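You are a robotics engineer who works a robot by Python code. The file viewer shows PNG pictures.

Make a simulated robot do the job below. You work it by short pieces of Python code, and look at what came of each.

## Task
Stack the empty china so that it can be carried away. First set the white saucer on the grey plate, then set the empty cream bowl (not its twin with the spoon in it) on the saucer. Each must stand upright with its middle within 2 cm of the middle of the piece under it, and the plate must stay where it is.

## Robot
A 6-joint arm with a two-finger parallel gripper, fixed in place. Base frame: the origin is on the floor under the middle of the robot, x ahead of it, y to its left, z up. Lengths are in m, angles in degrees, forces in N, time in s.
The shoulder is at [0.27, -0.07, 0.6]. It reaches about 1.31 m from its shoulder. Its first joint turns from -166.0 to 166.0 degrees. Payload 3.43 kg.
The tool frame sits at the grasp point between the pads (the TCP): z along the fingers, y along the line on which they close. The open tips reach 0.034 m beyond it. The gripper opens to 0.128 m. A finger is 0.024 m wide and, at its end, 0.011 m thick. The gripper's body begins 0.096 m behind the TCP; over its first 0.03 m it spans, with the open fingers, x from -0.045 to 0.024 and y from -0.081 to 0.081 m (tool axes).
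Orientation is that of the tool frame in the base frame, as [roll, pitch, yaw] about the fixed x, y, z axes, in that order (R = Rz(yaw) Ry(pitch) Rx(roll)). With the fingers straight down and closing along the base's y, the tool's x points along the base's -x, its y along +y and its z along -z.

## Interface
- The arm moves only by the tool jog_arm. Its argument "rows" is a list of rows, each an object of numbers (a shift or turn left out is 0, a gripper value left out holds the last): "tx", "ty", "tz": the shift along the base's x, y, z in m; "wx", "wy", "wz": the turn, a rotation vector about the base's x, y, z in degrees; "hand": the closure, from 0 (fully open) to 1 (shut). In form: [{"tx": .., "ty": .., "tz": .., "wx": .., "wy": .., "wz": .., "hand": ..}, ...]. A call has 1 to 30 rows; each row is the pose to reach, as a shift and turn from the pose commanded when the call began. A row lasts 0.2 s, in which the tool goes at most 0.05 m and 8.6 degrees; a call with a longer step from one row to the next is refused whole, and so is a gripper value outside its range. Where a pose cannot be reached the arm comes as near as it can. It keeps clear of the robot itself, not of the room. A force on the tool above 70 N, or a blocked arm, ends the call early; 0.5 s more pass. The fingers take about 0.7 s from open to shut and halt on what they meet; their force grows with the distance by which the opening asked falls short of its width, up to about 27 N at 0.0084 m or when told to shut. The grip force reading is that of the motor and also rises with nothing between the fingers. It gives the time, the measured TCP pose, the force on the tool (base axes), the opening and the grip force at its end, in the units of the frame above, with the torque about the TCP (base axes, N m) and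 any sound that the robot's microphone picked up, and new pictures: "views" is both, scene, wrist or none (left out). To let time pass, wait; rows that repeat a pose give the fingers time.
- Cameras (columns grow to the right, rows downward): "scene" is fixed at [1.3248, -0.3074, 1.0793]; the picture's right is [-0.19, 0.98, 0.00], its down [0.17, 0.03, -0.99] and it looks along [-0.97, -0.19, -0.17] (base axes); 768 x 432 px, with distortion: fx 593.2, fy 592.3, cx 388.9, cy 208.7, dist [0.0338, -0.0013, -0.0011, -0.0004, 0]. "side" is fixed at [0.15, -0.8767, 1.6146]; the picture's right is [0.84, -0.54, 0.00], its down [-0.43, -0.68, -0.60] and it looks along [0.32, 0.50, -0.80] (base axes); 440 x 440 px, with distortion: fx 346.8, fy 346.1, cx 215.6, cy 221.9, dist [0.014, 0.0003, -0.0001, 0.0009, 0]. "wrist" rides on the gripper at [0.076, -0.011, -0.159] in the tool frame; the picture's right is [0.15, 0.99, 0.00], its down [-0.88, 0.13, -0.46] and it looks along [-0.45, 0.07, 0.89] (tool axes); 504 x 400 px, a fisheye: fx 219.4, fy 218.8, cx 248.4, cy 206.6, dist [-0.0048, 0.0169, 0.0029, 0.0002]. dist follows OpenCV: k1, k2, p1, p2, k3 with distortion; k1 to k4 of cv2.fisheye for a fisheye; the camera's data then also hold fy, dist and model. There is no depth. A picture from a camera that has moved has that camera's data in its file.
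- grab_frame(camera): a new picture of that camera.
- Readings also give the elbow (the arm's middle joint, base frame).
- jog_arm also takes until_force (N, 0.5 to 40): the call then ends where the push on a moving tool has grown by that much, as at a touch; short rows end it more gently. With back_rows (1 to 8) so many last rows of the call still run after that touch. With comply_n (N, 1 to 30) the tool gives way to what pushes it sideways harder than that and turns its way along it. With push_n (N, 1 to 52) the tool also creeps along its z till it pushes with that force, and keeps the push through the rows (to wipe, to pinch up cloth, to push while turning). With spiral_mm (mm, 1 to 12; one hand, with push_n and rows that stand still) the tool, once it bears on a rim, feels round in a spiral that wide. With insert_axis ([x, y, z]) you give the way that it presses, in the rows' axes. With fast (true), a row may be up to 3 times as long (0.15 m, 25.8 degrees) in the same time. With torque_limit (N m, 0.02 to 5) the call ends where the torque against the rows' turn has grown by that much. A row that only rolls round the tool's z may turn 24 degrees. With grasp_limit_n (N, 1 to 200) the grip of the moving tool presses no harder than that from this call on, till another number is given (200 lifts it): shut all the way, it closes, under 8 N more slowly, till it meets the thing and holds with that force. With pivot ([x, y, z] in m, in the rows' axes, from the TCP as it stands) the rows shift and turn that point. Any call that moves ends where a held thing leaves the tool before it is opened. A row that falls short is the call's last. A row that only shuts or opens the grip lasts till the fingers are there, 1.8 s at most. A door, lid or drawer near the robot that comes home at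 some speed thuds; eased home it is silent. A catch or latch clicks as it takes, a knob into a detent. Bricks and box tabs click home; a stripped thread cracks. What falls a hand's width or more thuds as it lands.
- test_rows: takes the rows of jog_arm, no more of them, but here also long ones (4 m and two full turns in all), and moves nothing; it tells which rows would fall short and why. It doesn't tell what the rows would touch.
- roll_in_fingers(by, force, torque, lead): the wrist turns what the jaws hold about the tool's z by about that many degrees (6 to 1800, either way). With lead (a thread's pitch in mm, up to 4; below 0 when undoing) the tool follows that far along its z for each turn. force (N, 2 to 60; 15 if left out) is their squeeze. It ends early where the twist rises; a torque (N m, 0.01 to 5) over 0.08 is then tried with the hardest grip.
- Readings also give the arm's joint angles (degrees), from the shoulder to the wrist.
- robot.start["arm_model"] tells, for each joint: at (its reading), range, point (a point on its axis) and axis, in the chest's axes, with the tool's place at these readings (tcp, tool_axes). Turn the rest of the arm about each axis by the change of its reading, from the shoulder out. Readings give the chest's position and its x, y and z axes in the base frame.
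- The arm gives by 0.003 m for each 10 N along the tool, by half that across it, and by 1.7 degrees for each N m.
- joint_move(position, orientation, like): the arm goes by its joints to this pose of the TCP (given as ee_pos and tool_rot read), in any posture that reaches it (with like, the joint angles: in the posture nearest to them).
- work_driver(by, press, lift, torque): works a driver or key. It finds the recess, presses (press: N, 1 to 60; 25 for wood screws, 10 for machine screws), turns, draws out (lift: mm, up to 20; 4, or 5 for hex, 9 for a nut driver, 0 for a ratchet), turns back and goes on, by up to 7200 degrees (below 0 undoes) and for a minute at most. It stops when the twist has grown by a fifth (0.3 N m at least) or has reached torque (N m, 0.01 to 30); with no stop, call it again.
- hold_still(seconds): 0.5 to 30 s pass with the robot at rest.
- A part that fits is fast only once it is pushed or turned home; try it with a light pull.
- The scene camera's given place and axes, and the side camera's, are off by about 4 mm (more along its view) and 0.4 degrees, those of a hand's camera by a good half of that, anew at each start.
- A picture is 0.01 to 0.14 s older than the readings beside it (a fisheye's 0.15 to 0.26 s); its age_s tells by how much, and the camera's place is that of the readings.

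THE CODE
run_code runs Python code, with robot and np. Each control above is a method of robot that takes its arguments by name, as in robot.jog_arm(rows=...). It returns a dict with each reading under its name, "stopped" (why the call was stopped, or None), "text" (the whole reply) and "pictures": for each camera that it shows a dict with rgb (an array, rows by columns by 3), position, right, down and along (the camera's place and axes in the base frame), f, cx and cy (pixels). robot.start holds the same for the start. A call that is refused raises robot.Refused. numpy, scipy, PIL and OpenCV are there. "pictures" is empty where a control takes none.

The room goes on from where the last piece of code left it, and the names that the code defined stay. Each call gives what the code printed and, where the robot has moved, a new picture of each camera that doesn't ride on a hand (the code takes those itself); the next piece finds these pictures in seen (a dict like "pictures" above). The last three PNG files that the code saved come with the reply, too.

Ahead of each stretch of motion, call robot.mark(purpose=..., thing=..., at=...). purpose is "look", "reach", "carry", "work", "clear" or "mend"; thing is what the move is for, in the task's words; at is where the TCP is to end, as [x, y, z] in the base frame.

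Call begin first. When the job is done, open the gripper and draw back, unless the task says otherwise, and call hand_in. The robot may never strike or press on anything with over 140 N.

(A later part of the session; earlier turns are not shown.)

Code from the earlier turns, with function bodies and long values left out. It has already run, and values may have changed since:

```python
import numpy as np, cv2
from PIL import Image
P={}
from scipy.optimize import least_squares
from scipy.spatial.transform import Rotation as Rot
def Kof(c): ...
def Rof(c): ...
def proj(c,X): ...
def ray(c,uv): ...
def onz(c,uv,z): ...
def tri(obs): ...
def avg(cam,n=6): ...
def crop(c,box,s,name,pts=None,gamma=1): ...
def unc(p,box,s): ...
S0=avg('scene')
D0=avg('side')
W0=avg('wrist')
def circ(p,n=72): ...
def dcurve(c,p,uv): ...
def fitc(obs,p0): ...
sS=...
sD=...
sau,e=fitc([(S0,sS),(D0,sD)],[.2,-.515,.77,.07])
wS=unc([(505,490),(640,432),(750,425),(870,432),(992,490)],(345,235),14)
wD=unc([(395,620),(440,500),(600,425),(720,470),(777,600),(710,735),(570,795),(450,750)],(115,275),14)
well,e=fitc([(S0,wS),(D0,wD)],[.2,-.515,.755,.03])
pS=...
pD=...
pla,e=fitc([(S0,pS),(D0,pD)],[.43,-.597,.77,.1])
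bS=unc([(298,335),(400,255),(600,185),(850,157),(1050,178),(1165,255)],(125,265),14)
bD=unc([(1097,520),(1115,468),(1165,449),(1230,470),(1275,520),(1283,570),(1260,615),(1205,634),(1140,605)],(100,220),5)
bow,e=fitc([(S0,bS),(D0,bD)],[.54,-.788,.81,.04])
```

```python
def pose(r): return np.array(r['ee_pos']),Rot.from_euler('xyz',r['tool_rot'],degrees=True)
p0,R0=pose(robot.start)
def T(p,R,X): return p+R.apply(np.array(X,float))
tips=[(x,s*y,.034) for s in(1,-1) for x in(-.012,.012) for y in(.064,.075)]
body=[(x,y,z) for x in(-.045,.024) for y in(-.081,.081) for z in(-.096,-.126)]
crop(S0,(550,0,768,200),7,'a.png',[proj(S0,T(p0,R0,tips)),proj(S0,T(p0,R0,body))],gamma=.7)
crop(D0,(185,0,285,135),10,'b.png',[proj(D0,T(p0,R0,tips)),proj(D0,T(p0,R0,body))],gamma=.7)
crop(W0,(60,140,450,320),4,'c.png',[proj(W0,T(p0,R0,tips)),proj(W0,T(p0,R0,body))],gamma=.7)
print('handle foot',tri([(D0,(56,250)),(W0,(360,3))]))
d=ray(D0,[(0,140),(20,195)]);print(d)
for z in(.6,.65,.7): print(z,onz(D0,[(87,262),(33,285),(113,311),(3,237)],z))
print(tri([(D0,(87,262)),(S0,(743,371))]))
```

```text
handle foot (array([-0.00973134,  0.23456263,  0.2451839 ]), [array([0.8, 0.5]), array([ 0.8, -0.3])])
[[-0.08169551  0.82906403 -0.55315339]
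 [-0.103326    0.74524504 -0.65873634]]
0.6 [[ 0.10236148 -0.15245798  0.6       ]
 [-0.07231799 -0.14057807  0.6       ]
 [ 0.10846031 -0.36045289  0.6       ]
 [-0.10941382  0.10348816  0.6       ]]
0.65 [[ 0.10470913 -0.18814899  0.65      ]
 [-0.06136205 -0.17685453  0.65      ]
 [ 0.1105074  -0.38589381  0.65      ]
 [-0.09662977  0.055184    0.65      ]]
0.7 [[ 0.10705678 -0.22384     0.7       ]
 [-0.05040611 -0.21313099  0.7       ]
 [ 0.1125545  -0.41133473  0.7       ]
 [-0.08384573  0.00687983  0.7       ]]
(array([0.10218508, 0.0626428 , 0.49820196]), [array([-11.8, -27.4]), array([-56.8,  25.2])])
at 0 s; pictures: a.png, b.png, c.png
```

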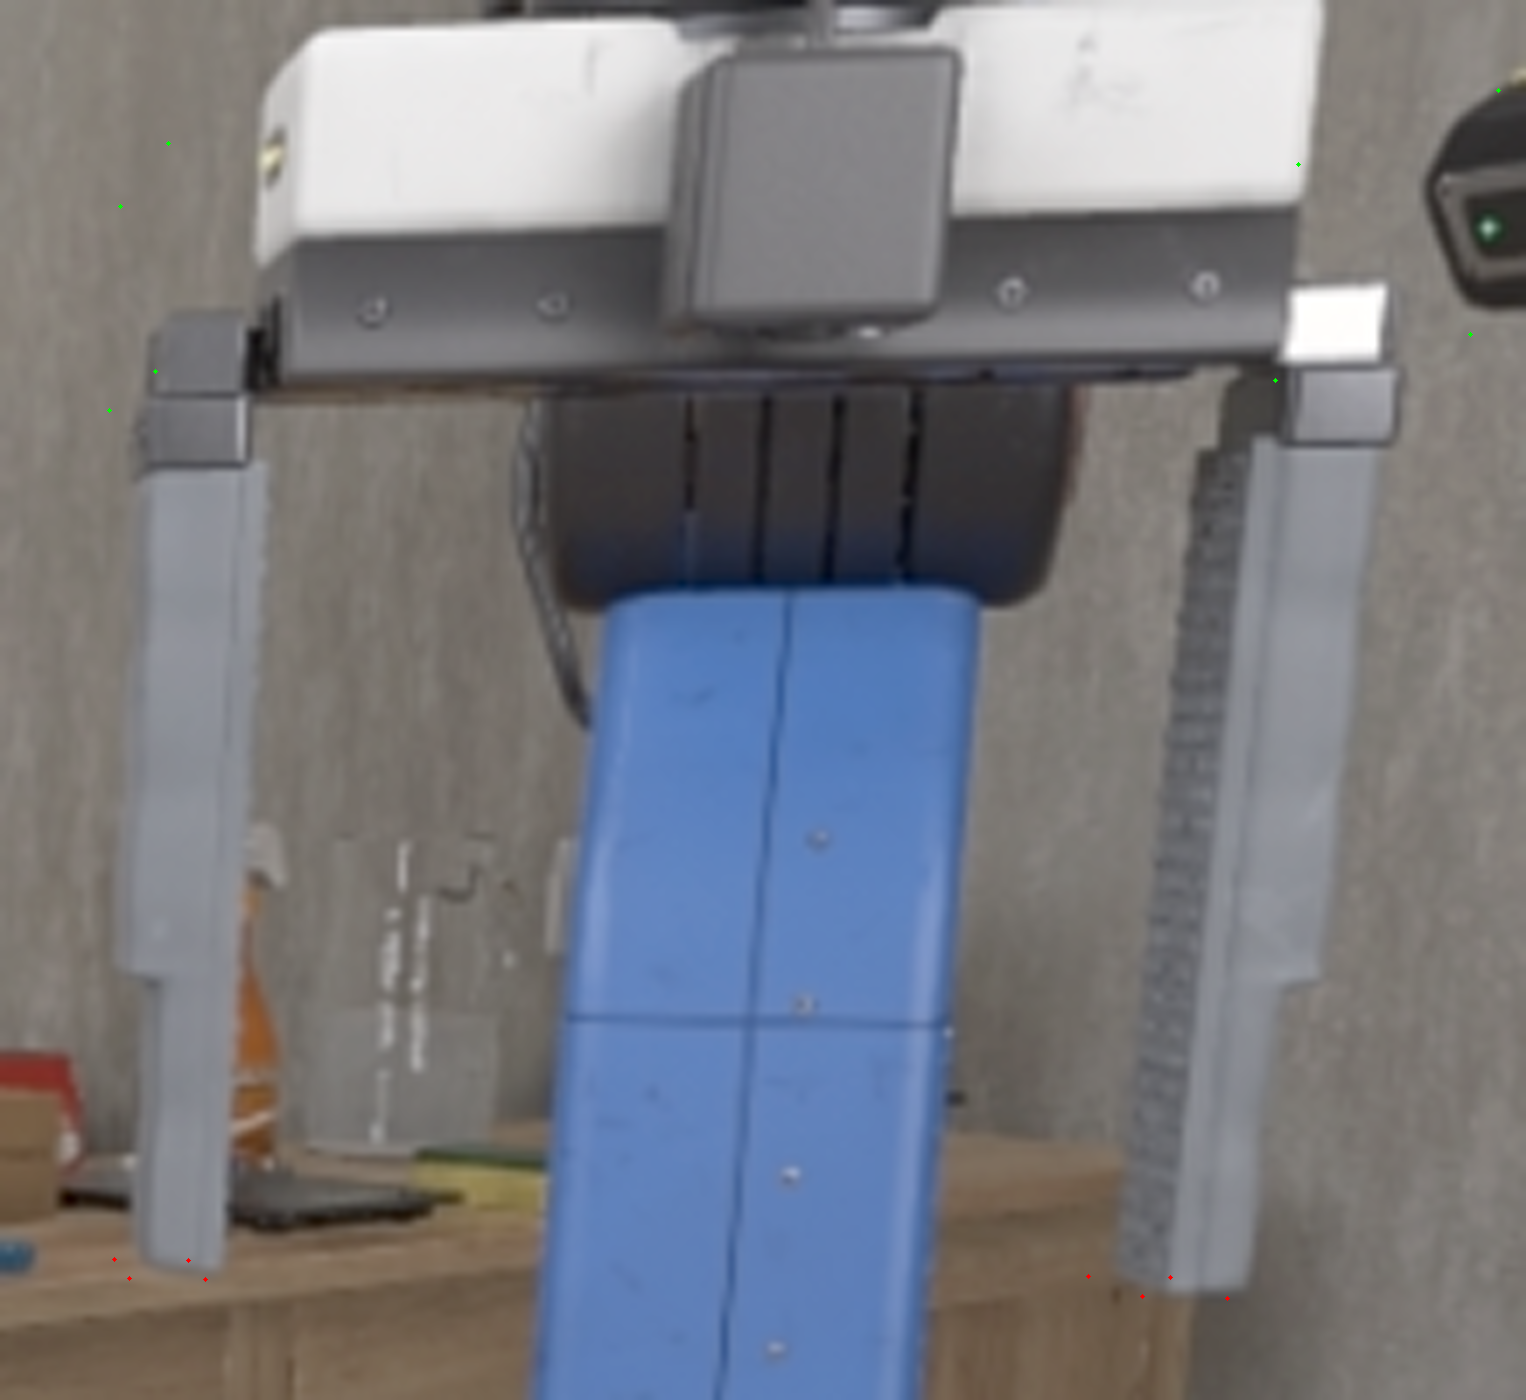

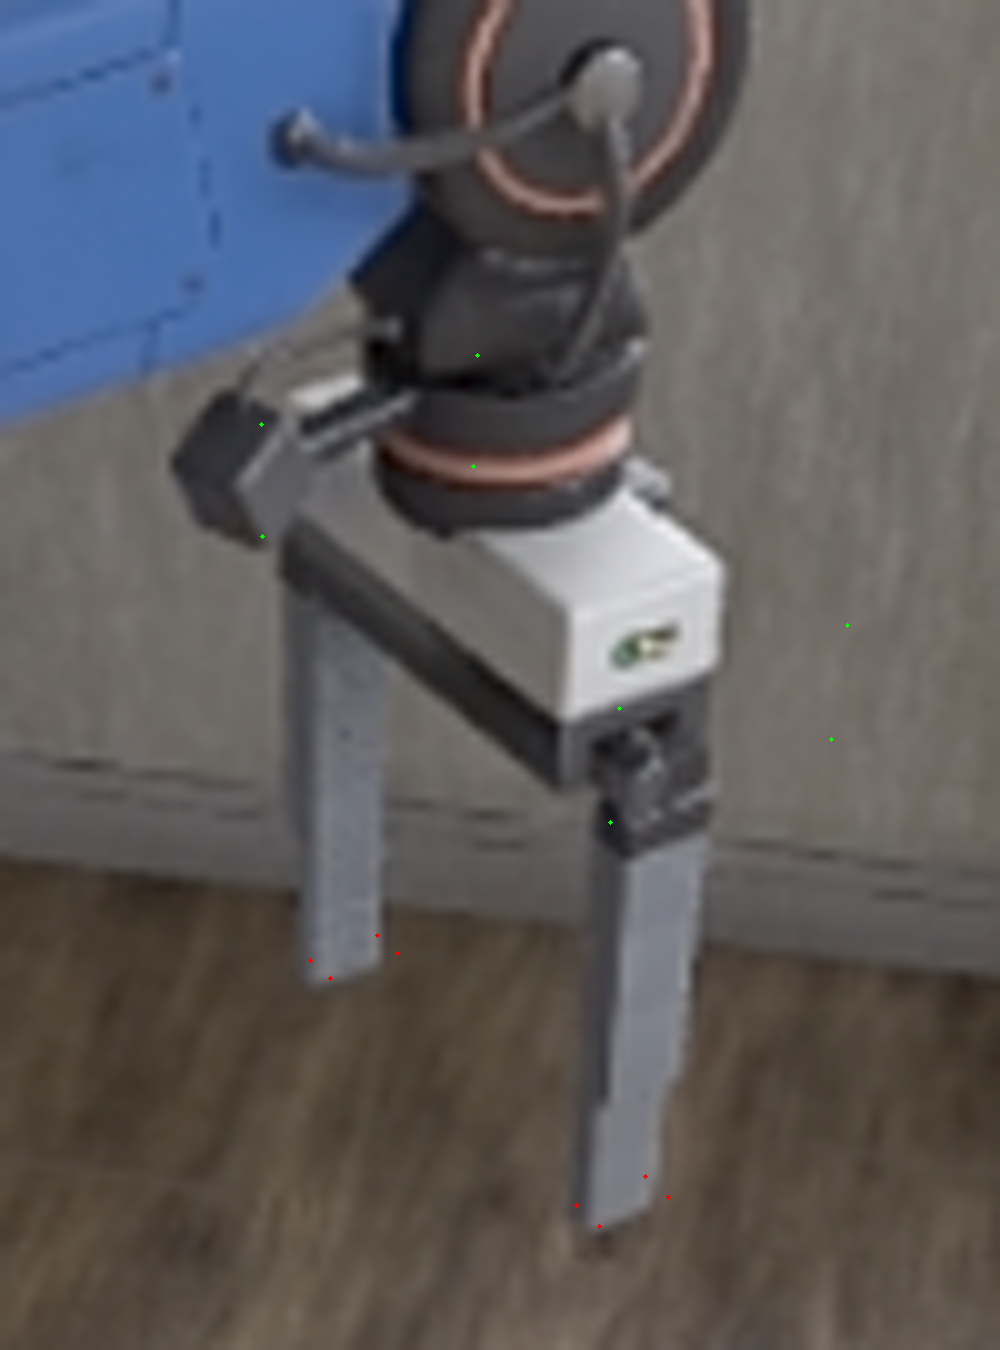

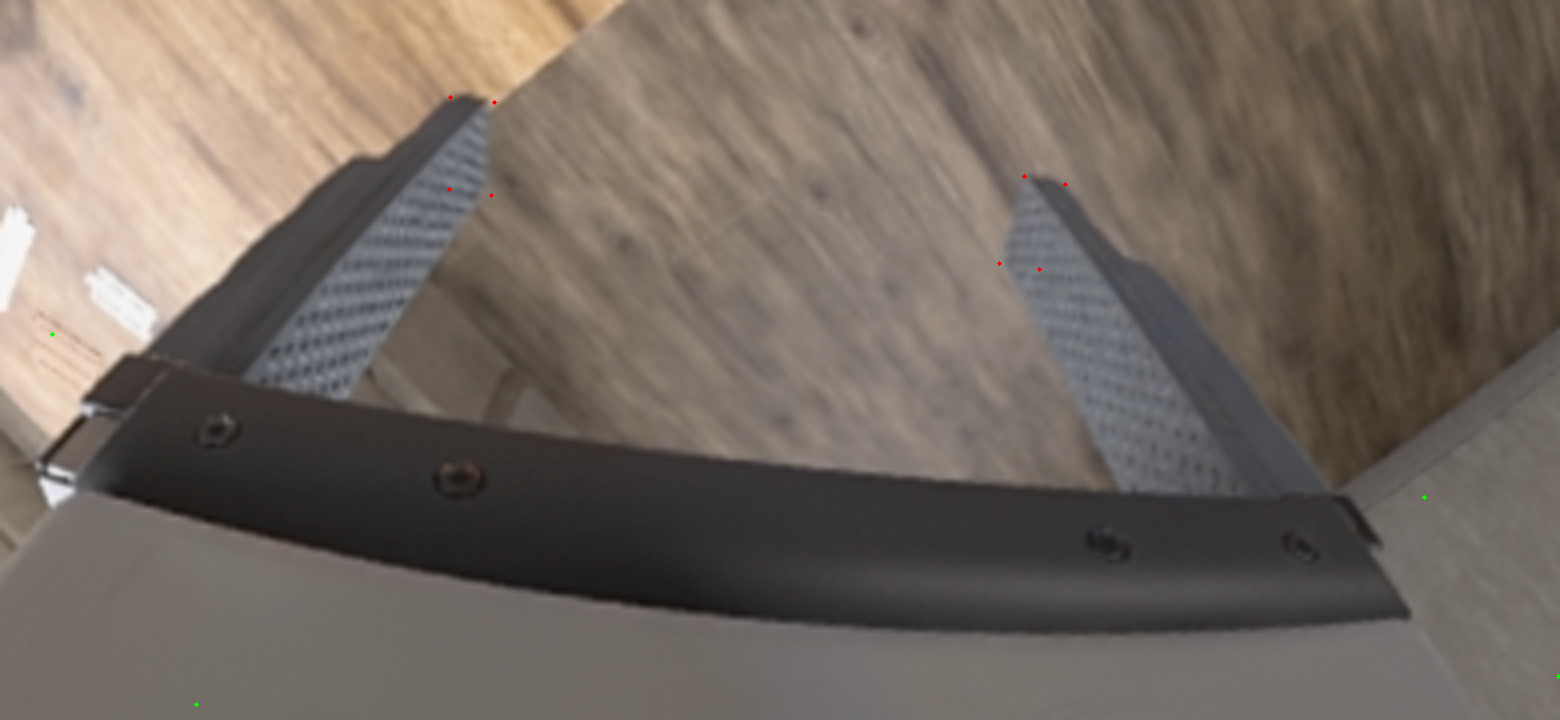

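```python
AM=robot.start['arm_model'];CP=np.array(robot.start['chest position']);CA=np.array(robot.start['chest axes']).T
def fk(q):
    R=np.eye(3);t=np.zeros(3);pts=[]
    for i in range(7):
        p=np.array(AM['point'][i]);a=np.array(AM['axis'][i])
        pts.append(CP+CA@(R@p+t))
        if np.linalg.norm(a)<.5: continue
        Ri=Rot.from_rotvec(a/np.linalg.norm(a)*np.radians(q[i]-AM['at'][i])).as_matrix()
        t=t+R@(p-Ri@p);R=R@Ri
    return CP+CA@(R@np.array(AM['tcp'])+t),Rot.from_matrix(CA@R@np.array(AM['tool_axes']).T),np.array(pts)
def ik(p,R,q0):
    def f(x):
        q=np.insert(x,2,0);a,b,_=fk(q);return np.r_[a-p,.2*(b*R.inv()).as_rotvec()]
    r=least_squares(f,np.delete(np.array(q0,float),2));return np.insert(r.x,2,0)
def Rside(az,tilt,sgn=-1):
    a=np.radians(az);t=np.radians(tilt)
    z=np.array([np.cos(a)*np.cos(t),np.sin(a)*np.cos(t),-np.sin(t)])
    x=sgn*np.array([-np.sin(a),np.cos(a),0]);return Rot.from_matrix(np.c_[x,np.cross(z,x),z])
from scipy.spatial.transform import Slerp
np.set_printoptions(precision=4,suppress=True,linewidth=160)
for sgn in(-1,1):
    Rg=Rside(-45,28,sgn);a=np.array([.707,-.707,0]);zt=Rg.apply([0,0,1])
    pg=sau[:3]-a*sau[3]-zt*.02
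    pre=pg-zt*.07
    q=robot.start['joint angles'];sl=Slerp([0,1],Rot.concatenate([R0,Rg]))
    print('sgn',sgn,np.degrees((Rg*R0.inv()).magnitude()))
    for s in np.linspace(0,1,11):
        p=p0+(pre-p0)*s; p[2]=p0[2]+(pre[2]-p0[2])*s**3
        q=ik(p,sl(s),q);print(p,q.round(0),fk(q)[2][5])
    for p in(pg,pg+[0,0,.07],pg+pla[:3]-sau[:3]+[-.11,.04,.07],pg+pla[:3]-sau[:3]+[0,0,.07],pg+pla[:3]-sau[:3]+[0,0,.007],pg+pla[:3]-sau[:3]+[0,0,.007]-zt*.04):
        q=ik(p,Rg,q);print('>',p,q.round(0),fk(q)[2][5],fk(q)[2][3])
```

```text
sgn -1 75.42546192640984
[ 0.6638 -0.1681  1.0336] [ 14. -11.   0.  93.   0.  98. -14.] [ 0.6638 -0.169   1.2846]
[ 0.6065 -0.1918  1.0334] [ 17. -18.   0.  98.  -5.  95. -21.] [ 0.595  -0.1673  1.2829]
[ 0.5493 -0.2155  1.0318] [ 21. -25.   0. 104.  -8.  92. -30.] [ 0.5246 -0.1669  1.2768]
[ 0.492  -0.2392  1.0276] [ 28. -31.   0. 108. -10.  87. -41.] [ 0.4528 -0.168   1.2651]
[ 0.4347 -0.2629  1.0195] [ 42. -37.   0. 113.  -7.  80. -59.] [ 0.3799 -0.1711  1.2466]
[ 0.3774 -0.2866  1.006 ] [ 71. -42.   0. 118.   7.  74. -92.] [ 0.3061 -0.1766  1.22  ]
[ 0.3202 -0.3103  0.9859] [ 108.  -42.    0.  122.   30.   77. -134.] [ 0.2317 -0.1847  1.1844]
[ 0.2629 -0.334   0.9579] [ 132.  -38.    0.  126.   43.   84. -163.] [ 0.157  -0.1957  1.1386]
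[ 0.2056 -0.3577  0.9206] [ 143.  -31.    0.  130.   50.   87. -184.] [ 0.0823 -0.2099  1.0817]
[ 0.1483 -0.3814  0.8727] [ 149.  -21.    0.  133.   55.   87. -201.] [ 0.008  -0.2274  1.0127]
[ 0.0911 -0.4051  0.8128] [ 152.   -9.    0.  134.   58.   87. -218.] [-0.0657 -0.2484  0.9305]
> [ 0.1348 -0.4488  0.78  ] [ 143.   -8.    0.  138.   63.   78. -219.] [-0.022  -0.2921  0.8977] [ 0.3003 -0.0468  1.1729]
> [ 0.1348 -0.4488  0.85  ] [ 143.  -13.    0.  132.   62.   83. -210.] [-0.022  -0.2921  0.9677] [ 0.3334 -0.0216  1.1685]
> [ 0.2563 -0.4873  0.849 ] [ 123.  -19.    0.  137.   69.   68. -201.] [ 0.0995 -0.3306  0.9667] [0.3461 0.0474 1.1567]
> [ 0.3663 -0.5273  0.849 ] [ 101.  -19.    0.  137.   76.   49. -194.] [ 0.2095 -0.3707  0.9667] [0.2977 0.0725 1.1554]
> [ 0.3663 -0.5273  0.786 ] [ 101.  -15.    0.  143.   84.   48. -206.] [ 0.2095 -0.3706  0.9037] [0.2905 0.0363 1.1638]
> [ 0.3414 -0.5024  0.8048] [ 107.  -19.    0.  143.   78.   53. -203.] [ 0.1846 -0.3457  0.9225] [0.3111 0.0656 1.1563]
sgn 1 141.66059495396814
[ 0.6638 -0.1681  1.0336] [ 14. -11.   0.  93.   0.  98. -14.] [ 0.6638 -0.169   1.2846]
[ 0.6065 -0.1918  1.0334] [ 23. -19.   0.  99.   5.  94. -11.] [ 0.5742 -0.2022  1.2821]
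[ 0.5493 -0.2155  1.0318] [ 36. -25.   0. 104.  11.  90. -11.] [ 0.4838 -0.2284  1.2738]
[ 0.492  -0.2392  1.0276] [ 55. -30.   0. 109.  20.  90. -17.] [ 0.3948 -0.2474  1.2589]
[ 0.4347 -0.2629  1.0195] [ 78. -33.   0. 113.  29.  93. -26.] [ 0.3091 -0.2594  1.2367]
[ 0.3774 -0.2866  1.006 ] [102. -34.   0. 116.  37.  98. -35.] [ 0.2283 -0.2653  1.2068]
[ 0.3202 -0.3103  0.9859] [121. -31.   0. 120.  42. 102. -40.] [ 0.1539 -0.266   1.1687]
[ 0.2629 -0.334   0.9579] [133. -28.   0. 123.  46. 102. -42.] [ 0.087  -0.263   1.1223]
[ 0.2056 -0.3577  0.9206] [142. -23.   0. 127.  49.  99. -41.] [ 0.0281 -0.2579  1.0673]
[ 0.1483 -0.3814  0.8727] [148. -16.   0. 131.  53.  94. -39.] [-0.0226 -0.2524  1.0036]
[ 0.0911 -0.4051  0.8128] [152.  -9.   0. 134.  58.  87. -38.] [-0.0656 -0.2484  0.9307]
> [ 0.1348 -0.4488  0.78  ] [143.  -8.   0. 138.  63.  78. -39.] [-0.0219 -0.2921  0.8978] [ 0.3004 -0.0467  1.1729]
> [ 0.1348 -0.4488  0.85  ] [143. -13.   0. 132.  62.  83. -30.] [-0.0219 -0.2921  0.9678] [ 0.3335 -0.0215  1.1685]
> [ 0.2563 -0.4873  0.849 ] [123. -19.   0. 137.  69.  68. -21.] [ 0.0996 -0.3306  0.9669] [0.3461 0.0475 1.1567]
> [ 0.3663 -0.5273  0.849 ] [101. -19.   0. 137.  76.  49. -14.] [ 0.2096 -0.3706  0.9669] [0.2977 0.0726 1.1554]
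> [ 0.3663 -0.5273  0.786 ] [101. -15.   0. 143.  84.  48. -26.] [ 0.2096 -0.3706  0.9039] [0.2905 0.0364 1.1638]
> [ 0.3414 -0.5024  0.8048] [107. -19.   0. 143.  78.  53. -23.] [ 0.1847 -0.3457  0.9226] [0.3111 0.0657 1.1563]
at 0 s; pictures: none, as the robot has not moved
```

```python
cur={'p':p0.copy(),'R':R0,'h':0.0,'q':robot.start['joint angles']}
def mkrows(PP,RR,HH=None):
    rows=[]
    for i,(p,R) in enumerate(zip(PP,RR)):
        d=p-cur['p'];w=np.degrees((R*cur['R'].inv()).as_rotvec())
        r=dict(tx=d[0],ty=d[1],tz=d[2],wx=w[0],wy=w[1],wz=w[2])
        if HH is not None and HH[i] is not None: r['hand']=HH[i]
        rows.append({k:float(v) for k,v in r.items()})
    return rows
def ease(n,a=.25,b=.25):
    t=(np.arange(n)+.5)/n;v=np.minimum(1,np.minimum(t/max(a,1e-6),(1-t)/max(b,1e-6)));v=np.sin(v*np.pi/2);return np.cumsum(v)/v.sum()
def bez(C,s):
    from math import comb
    C=np.array(C,float);n=len(C)-1;u=np.linspace(0,1,400)
    B=sum(comb(n,i)*(u**i*(1-u)**(n-i))[:,None]*C[i] for i in range(n+1))
    L=np.r_[0,np.cumsum(np.linalg.norm(np.diff(B,axis=0),axis=1))]
    return np.c_[[np.interp(s*L[-1],L,B[:,k]) for k in range(3)]].T
def slerp(Ra,Rb,s):
    w=(Rb*Ra.inv()).as_rotvec();return [Rot.from_rotvec(w*x)*Ra for x in s]
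def check(PP,RR,verbose=True):
    q=cur['q'];pp,rr=cur['p'],cur['R']
    for p,R in zip(PP,RR):
        q=ik(p,R,q)
        if verbose: print(p,q.round(0),round(np.linalg.norm(p-pp),3),round(np.degrees((R*rr.inv()).magnitude()),1),'low',T(p,R,body)[:,2].min().round(3))
        pp,rr=p,R
    print(robot.test_rows(rows=mkrows(PP,RR))['text'])
def go(PP,RR,HH=None,**kw):
    r=robot.jog_arm(rows=mkrows(PP,RR,HH),**kw);print(r['text'])
    if r['stopped']: cur['p'],cur['R']=pose(r)
    else: cur['p'],cur['R']=np.array(PP[-1]),RR[-1]
    cur['q']=r['joint angles'];cur['r']=r
    return r
def hand(w): return float(np.clip(1-w/.128,0,1))
Rg=Rside(-45,28,1);a=np.array([.7071,-.7071,0]);zt=Rg.apply([0,0,1])
rim=sau[:3]-a*sau[3]-[0,0,.002]
pre=rim-zt*(.034+.03)
s=ease(24)
PP=bez([p0,(.55,-.38,1.04),(.25,-.44,.98),pre-zt*.07+[0,0,.04],pre],s);RR=slerp(R0,Rg,s);HH=[hand(.128+(.032-.128)*min(1,x*1.3)) for x in s]
check(PP,RR)
```

```text
[ 0.6615 -0.1723  1.0337] [ 15. -12.   0.  93.   1.  98. -14.] 0.005 0.9 low 1.129
[ 0.6543 -0.1846  1.034 ] [ 17. -13.   0.  94.   1.  97. -14.] 0.014 2.8 low 1.128
[ 0.6419 -0.2034  1.034 ] [ 22. -14.   0.  95.   3.  95. -14.] 0.023 4.4 low 1.125
[ 0.6239 -0.2266  1.0333] [ 27. -16.   0.  97.   5.  93. -15.] 0.029 5.7 low 1.12
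[ 0.6006 -0.2516  1.0316] [ 34. -18.   0.  99.   8.  91. -16.] 0.034 6.7 low 1.114
[ 0.5734 -0.276   1.0286] [ 42. -20.   0. 101.  12.  90. -18.] 0.037 7.1 low 1.104
[ 0.5439 -0.298   1.0245] [ 51. -22.   0. 103.  16.  88. -21.] 0.037 7.2 low 1.093
[ 0.5128 -0.3175  1.0192] [ 60. -23.   0. 106.  20.  88. -23.] 0.037 7.2 low 1.081
[ 0.4806 -0.3346  1.0129] [ 69. -24.   0. 108.  25.  87. -27.] 0.037 7.2 low 1.066
[ 0.4475 -0.3494  1.0055] [ 79. -25.   0. 110.  29.  88. -30.] 0.037 7.2 low 1.051
[ 0.4137 -0.3621  0.9971] [ 89. -25.   0. 112.  33.  89. -33.] 0.037 7.2 low 1.034
[ 0.3795 -0.3727  0.9877] [ 98. -25.   0. 114.  37.  90. -36.] 0.037 7.2 low 1.017
[ 0.3451 -0.3815  0.9771] [107. -25.   0. 116.  40.  92. -38.] 0.037 7.2 low 0.998
[ 0.3107 -0.3886  0.9655] [115. -24.   0. 118.  43.  93. -40.] 0.037 7.2 low 0.979
[ 0.2764 -0.3941  0.9526] [122. -22.   0. 120.  45.  94. -41.] 0.037 7.2 low 0.958
[ 0.2425 -0.3981  0.9383] [128. -21.   0. 122.  47.  95. -42.] 0.037 7.2 low 0.937
[ 0.2092 -0.4009  0.9223] [134. -19.   0. 123.  49.  95. -42.] 0.037 7.2 low 0.915
[ 0.1769 -0.4026  0.9043] [139. -17.   0. 125.  50.  94. -42.] 0.037 7.2 low 0.891
[ 0.1466 -0.4037  0.8836] [144. -14.   0. 127.  52.  93. -41.] 0.037 7.1 low 0.866
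[ 0.1214 -0.405   0.8605] [147. -12.   0. 129.  53.  92. -41.] 0.034 6.7 low 0.839
[ 0.1054 -0.4079  0.8362] [149. -10.   0. 131.  55.  89. -40.] 0.029 5.7 low 0.812
[ 0.1018 -0.4136  0.8149] [150.  -9.   0. 133.  57.  86. -39.] 0.022 4.4 low 0.789
[ 0.1052 -0.4191  0.8024] [149.  -9.   0. 135.  59.  84. -39.] 0.014 2.8 low 0.776
[ 0.1073 -0.4213  0.7986] [149.  -9.   0. 136.  60.  83. -38.] 0.005 0.9 low 0.772
every row is in reach
at 0 s; pictures: scene, side
```

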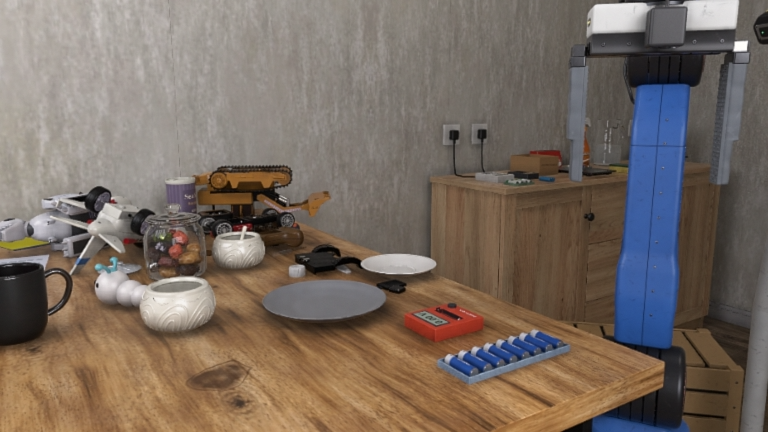

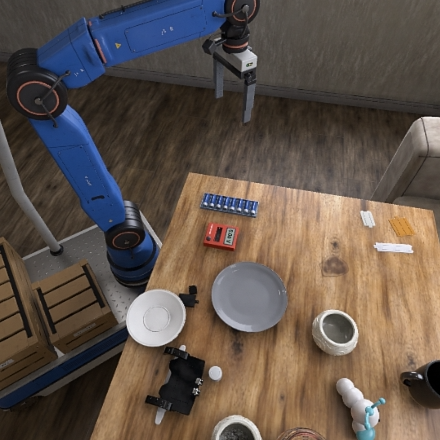

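```python
robot.mark(purpose='reach',thing='white saucer',at=[float(x) for x in rim-zt*.02])
r=go(PP,RR,HH)
S1=avg('scene');D1=avg('side');W1=avg('wrist');r1=r
def fing(w):
    return [(x,s*(w/2+y),.034) for s in(1,-1) for x in(-.012,.012) for y in(0,.011)]
crop(W1,(0,0,504,400),3,'a.png',[proj(W1,circ(p)) for p in (sau,well,pla,bow)]+[proj(W1,T(*pose(r),fing(r['grip_width'])))])
crop(W1,(190,70,340,240),8,'b.png')
```

```text
time: 5.9
ee_pos: [0.1056, -0.4208, 0.8006]
tool_rot: [118.3, -0.2, 45.0]
contact_force: [-0.2, 0.8, 0.0]
torque: [0.01, 0.02, -0.01]
grip_width: 0.0314
grip_force: 0.0
joint angles: [149.0, -9.0, 0.0, 135.1, 59.3, 83.9, -37.8]
elbow: [0.3089, -0.047, 1.1723]
joints allow a turn about the tool's z of: [210.0, -130.0]
chest position: [0.2698, -0.001, 0.5986]
chest axes: [[1.0, 0.0, -0.0009], [0.0, 1.0, 0.001], [0.0009, -0.001, 1.0]]
at 6 s; pictures: scene, side, a.png, b.png
```

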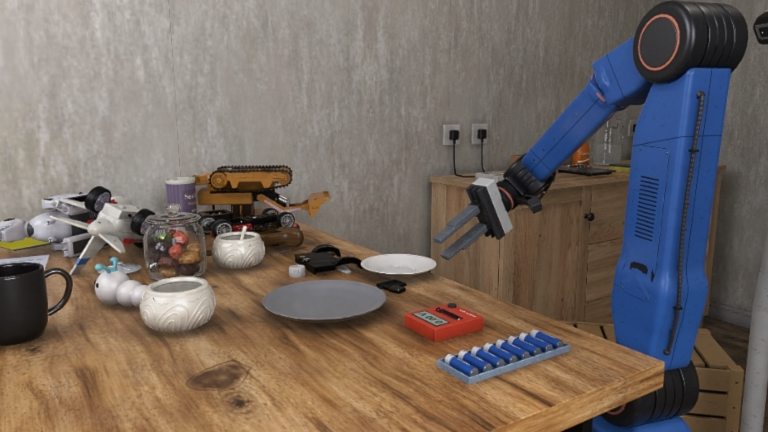

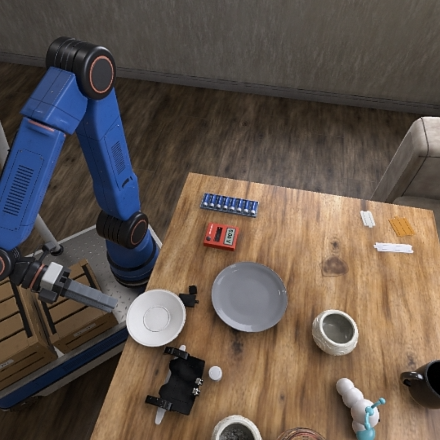

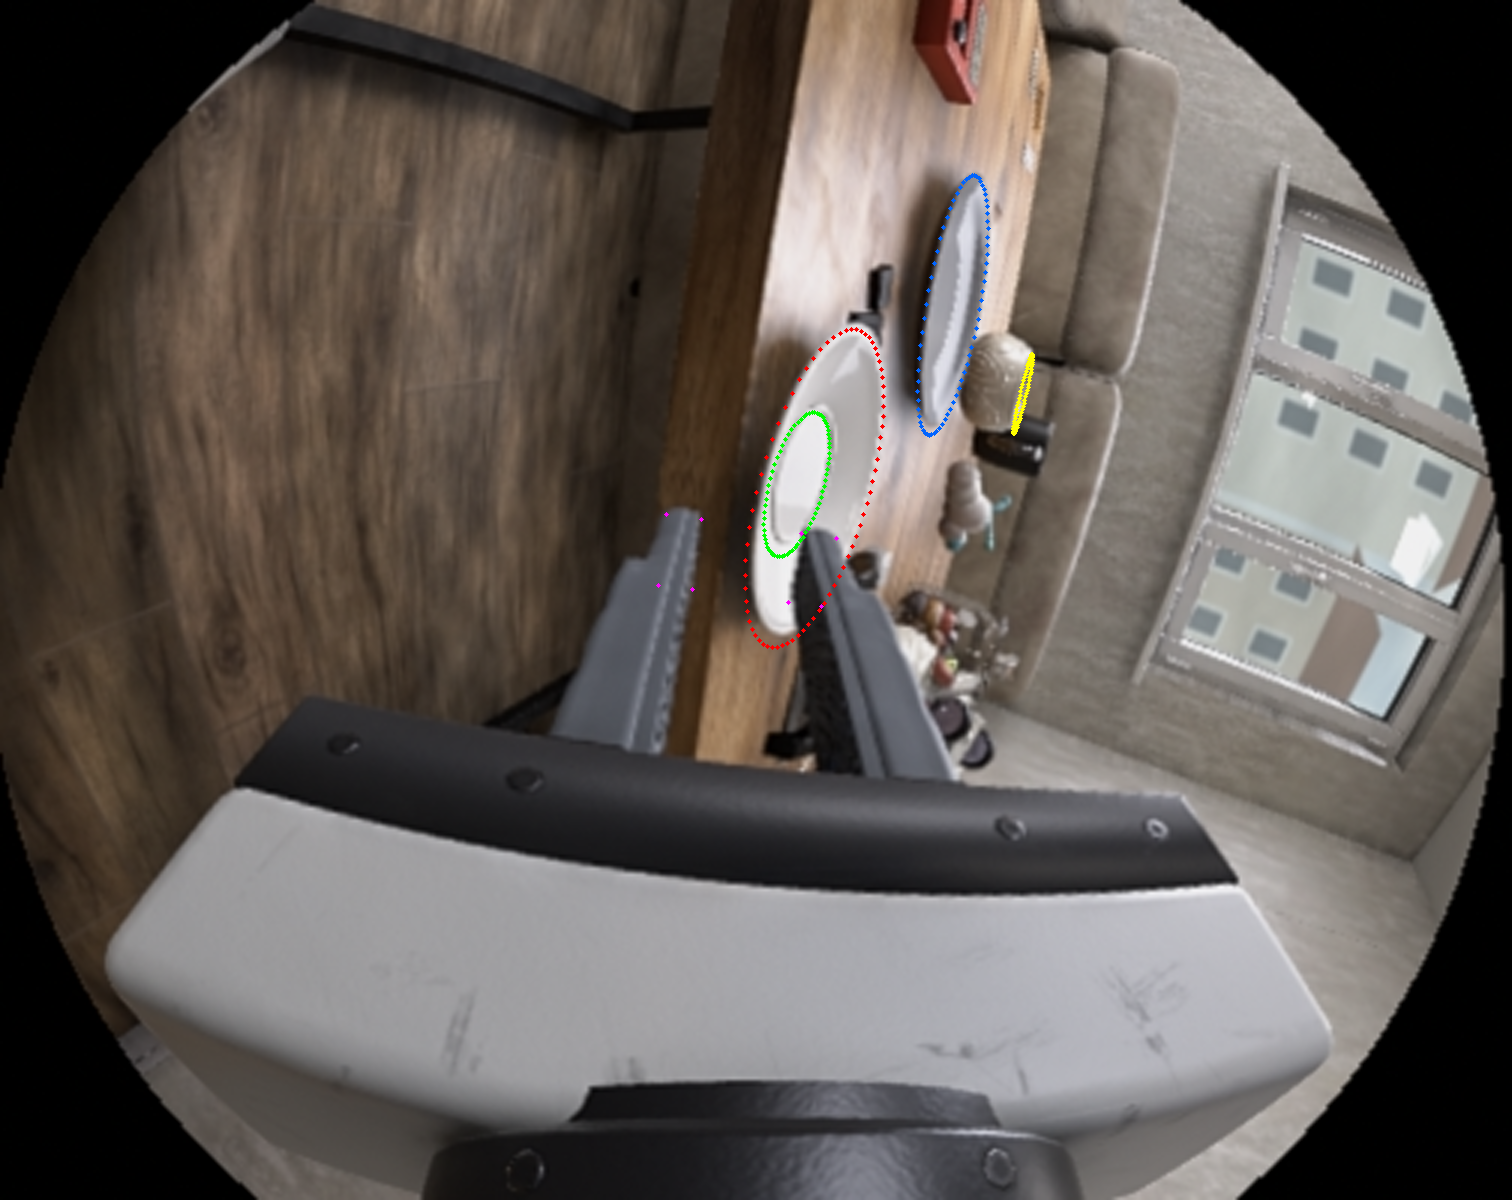

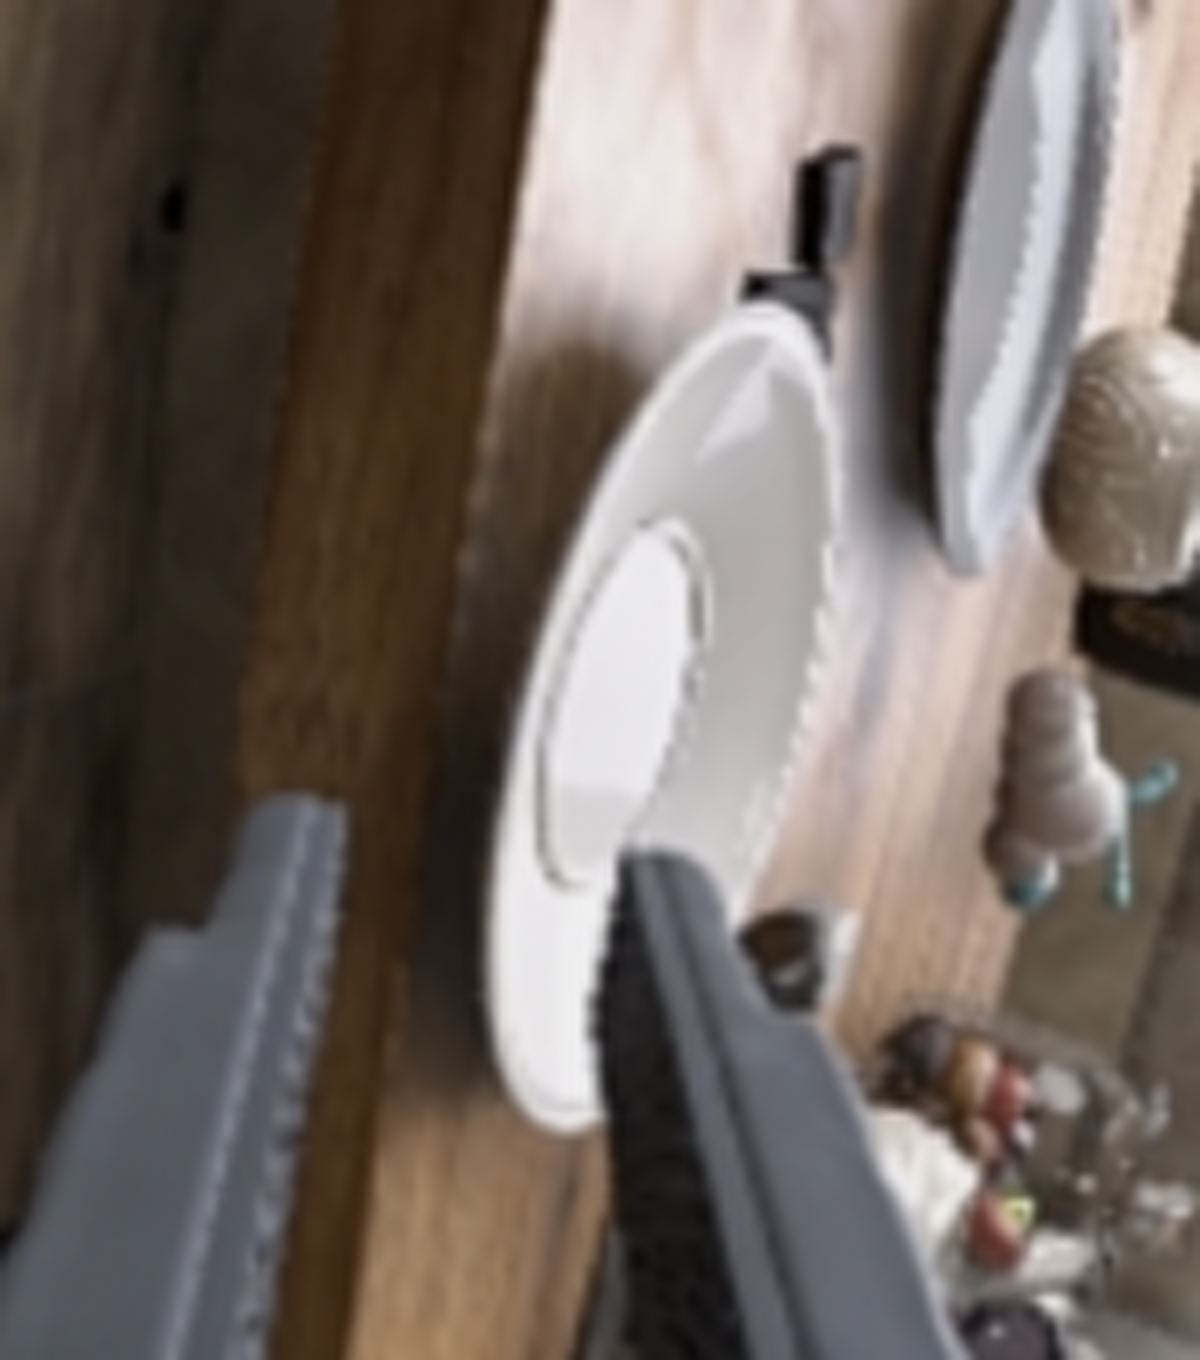

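```python
p1,R1=pose(r1)
print(W1['position'],T(p1,R1,[(.076,-.011,-.159)]),R0.inv().apply(W0['position']-p0),R1.inv().apply(W1['position']-p1))
F1=T(p1,R1,fing(r1['grip_width']))
crop(S0|{'rgb':S1['rgb']},(400,190,520,285),12,'a.png',[proj(S1,F1)],gamma=.7)
crop(D1,(30,250,140,335),13,'b.png',[proj(D1,F1)],gamma=.7)
crop(W1,(290,45,365,160),11,'c.png')
print((proj(S1,F1)-[400,190]+.5)*12,(proj(D1,F1)-[30,250]+.5)*13)
```

```text
[ 0.0574 -0.2642  0.8664] [[ 0.0565 -0.2645  0.8666]] [ 0.0755 -0.0104 -0.1591] [ 0.0769 -0.011  -0.1586]
[[377.827  634.1132]
 [354.5276 583.4046]
 [464.0664 660.0788]
 [440.7028 608.6401]
 [443.4328 776.8799]
 [466.1053 826.2127]
 [529.8413 804.8717]
 [552.5684 854.8947]] [[1108.3982  756.5909]
 [1122.3961  741.9902]
 [1156.0736  641.0426]
 [1170.3053  625.5557]
 [1069.9086  796.738 ]
 [1056.9158  810.2904]
 [1116.9183  683.6511]
 [1103.6931  698.0426]]
at 6 s; pictures: a.png, b.png, c.png
```

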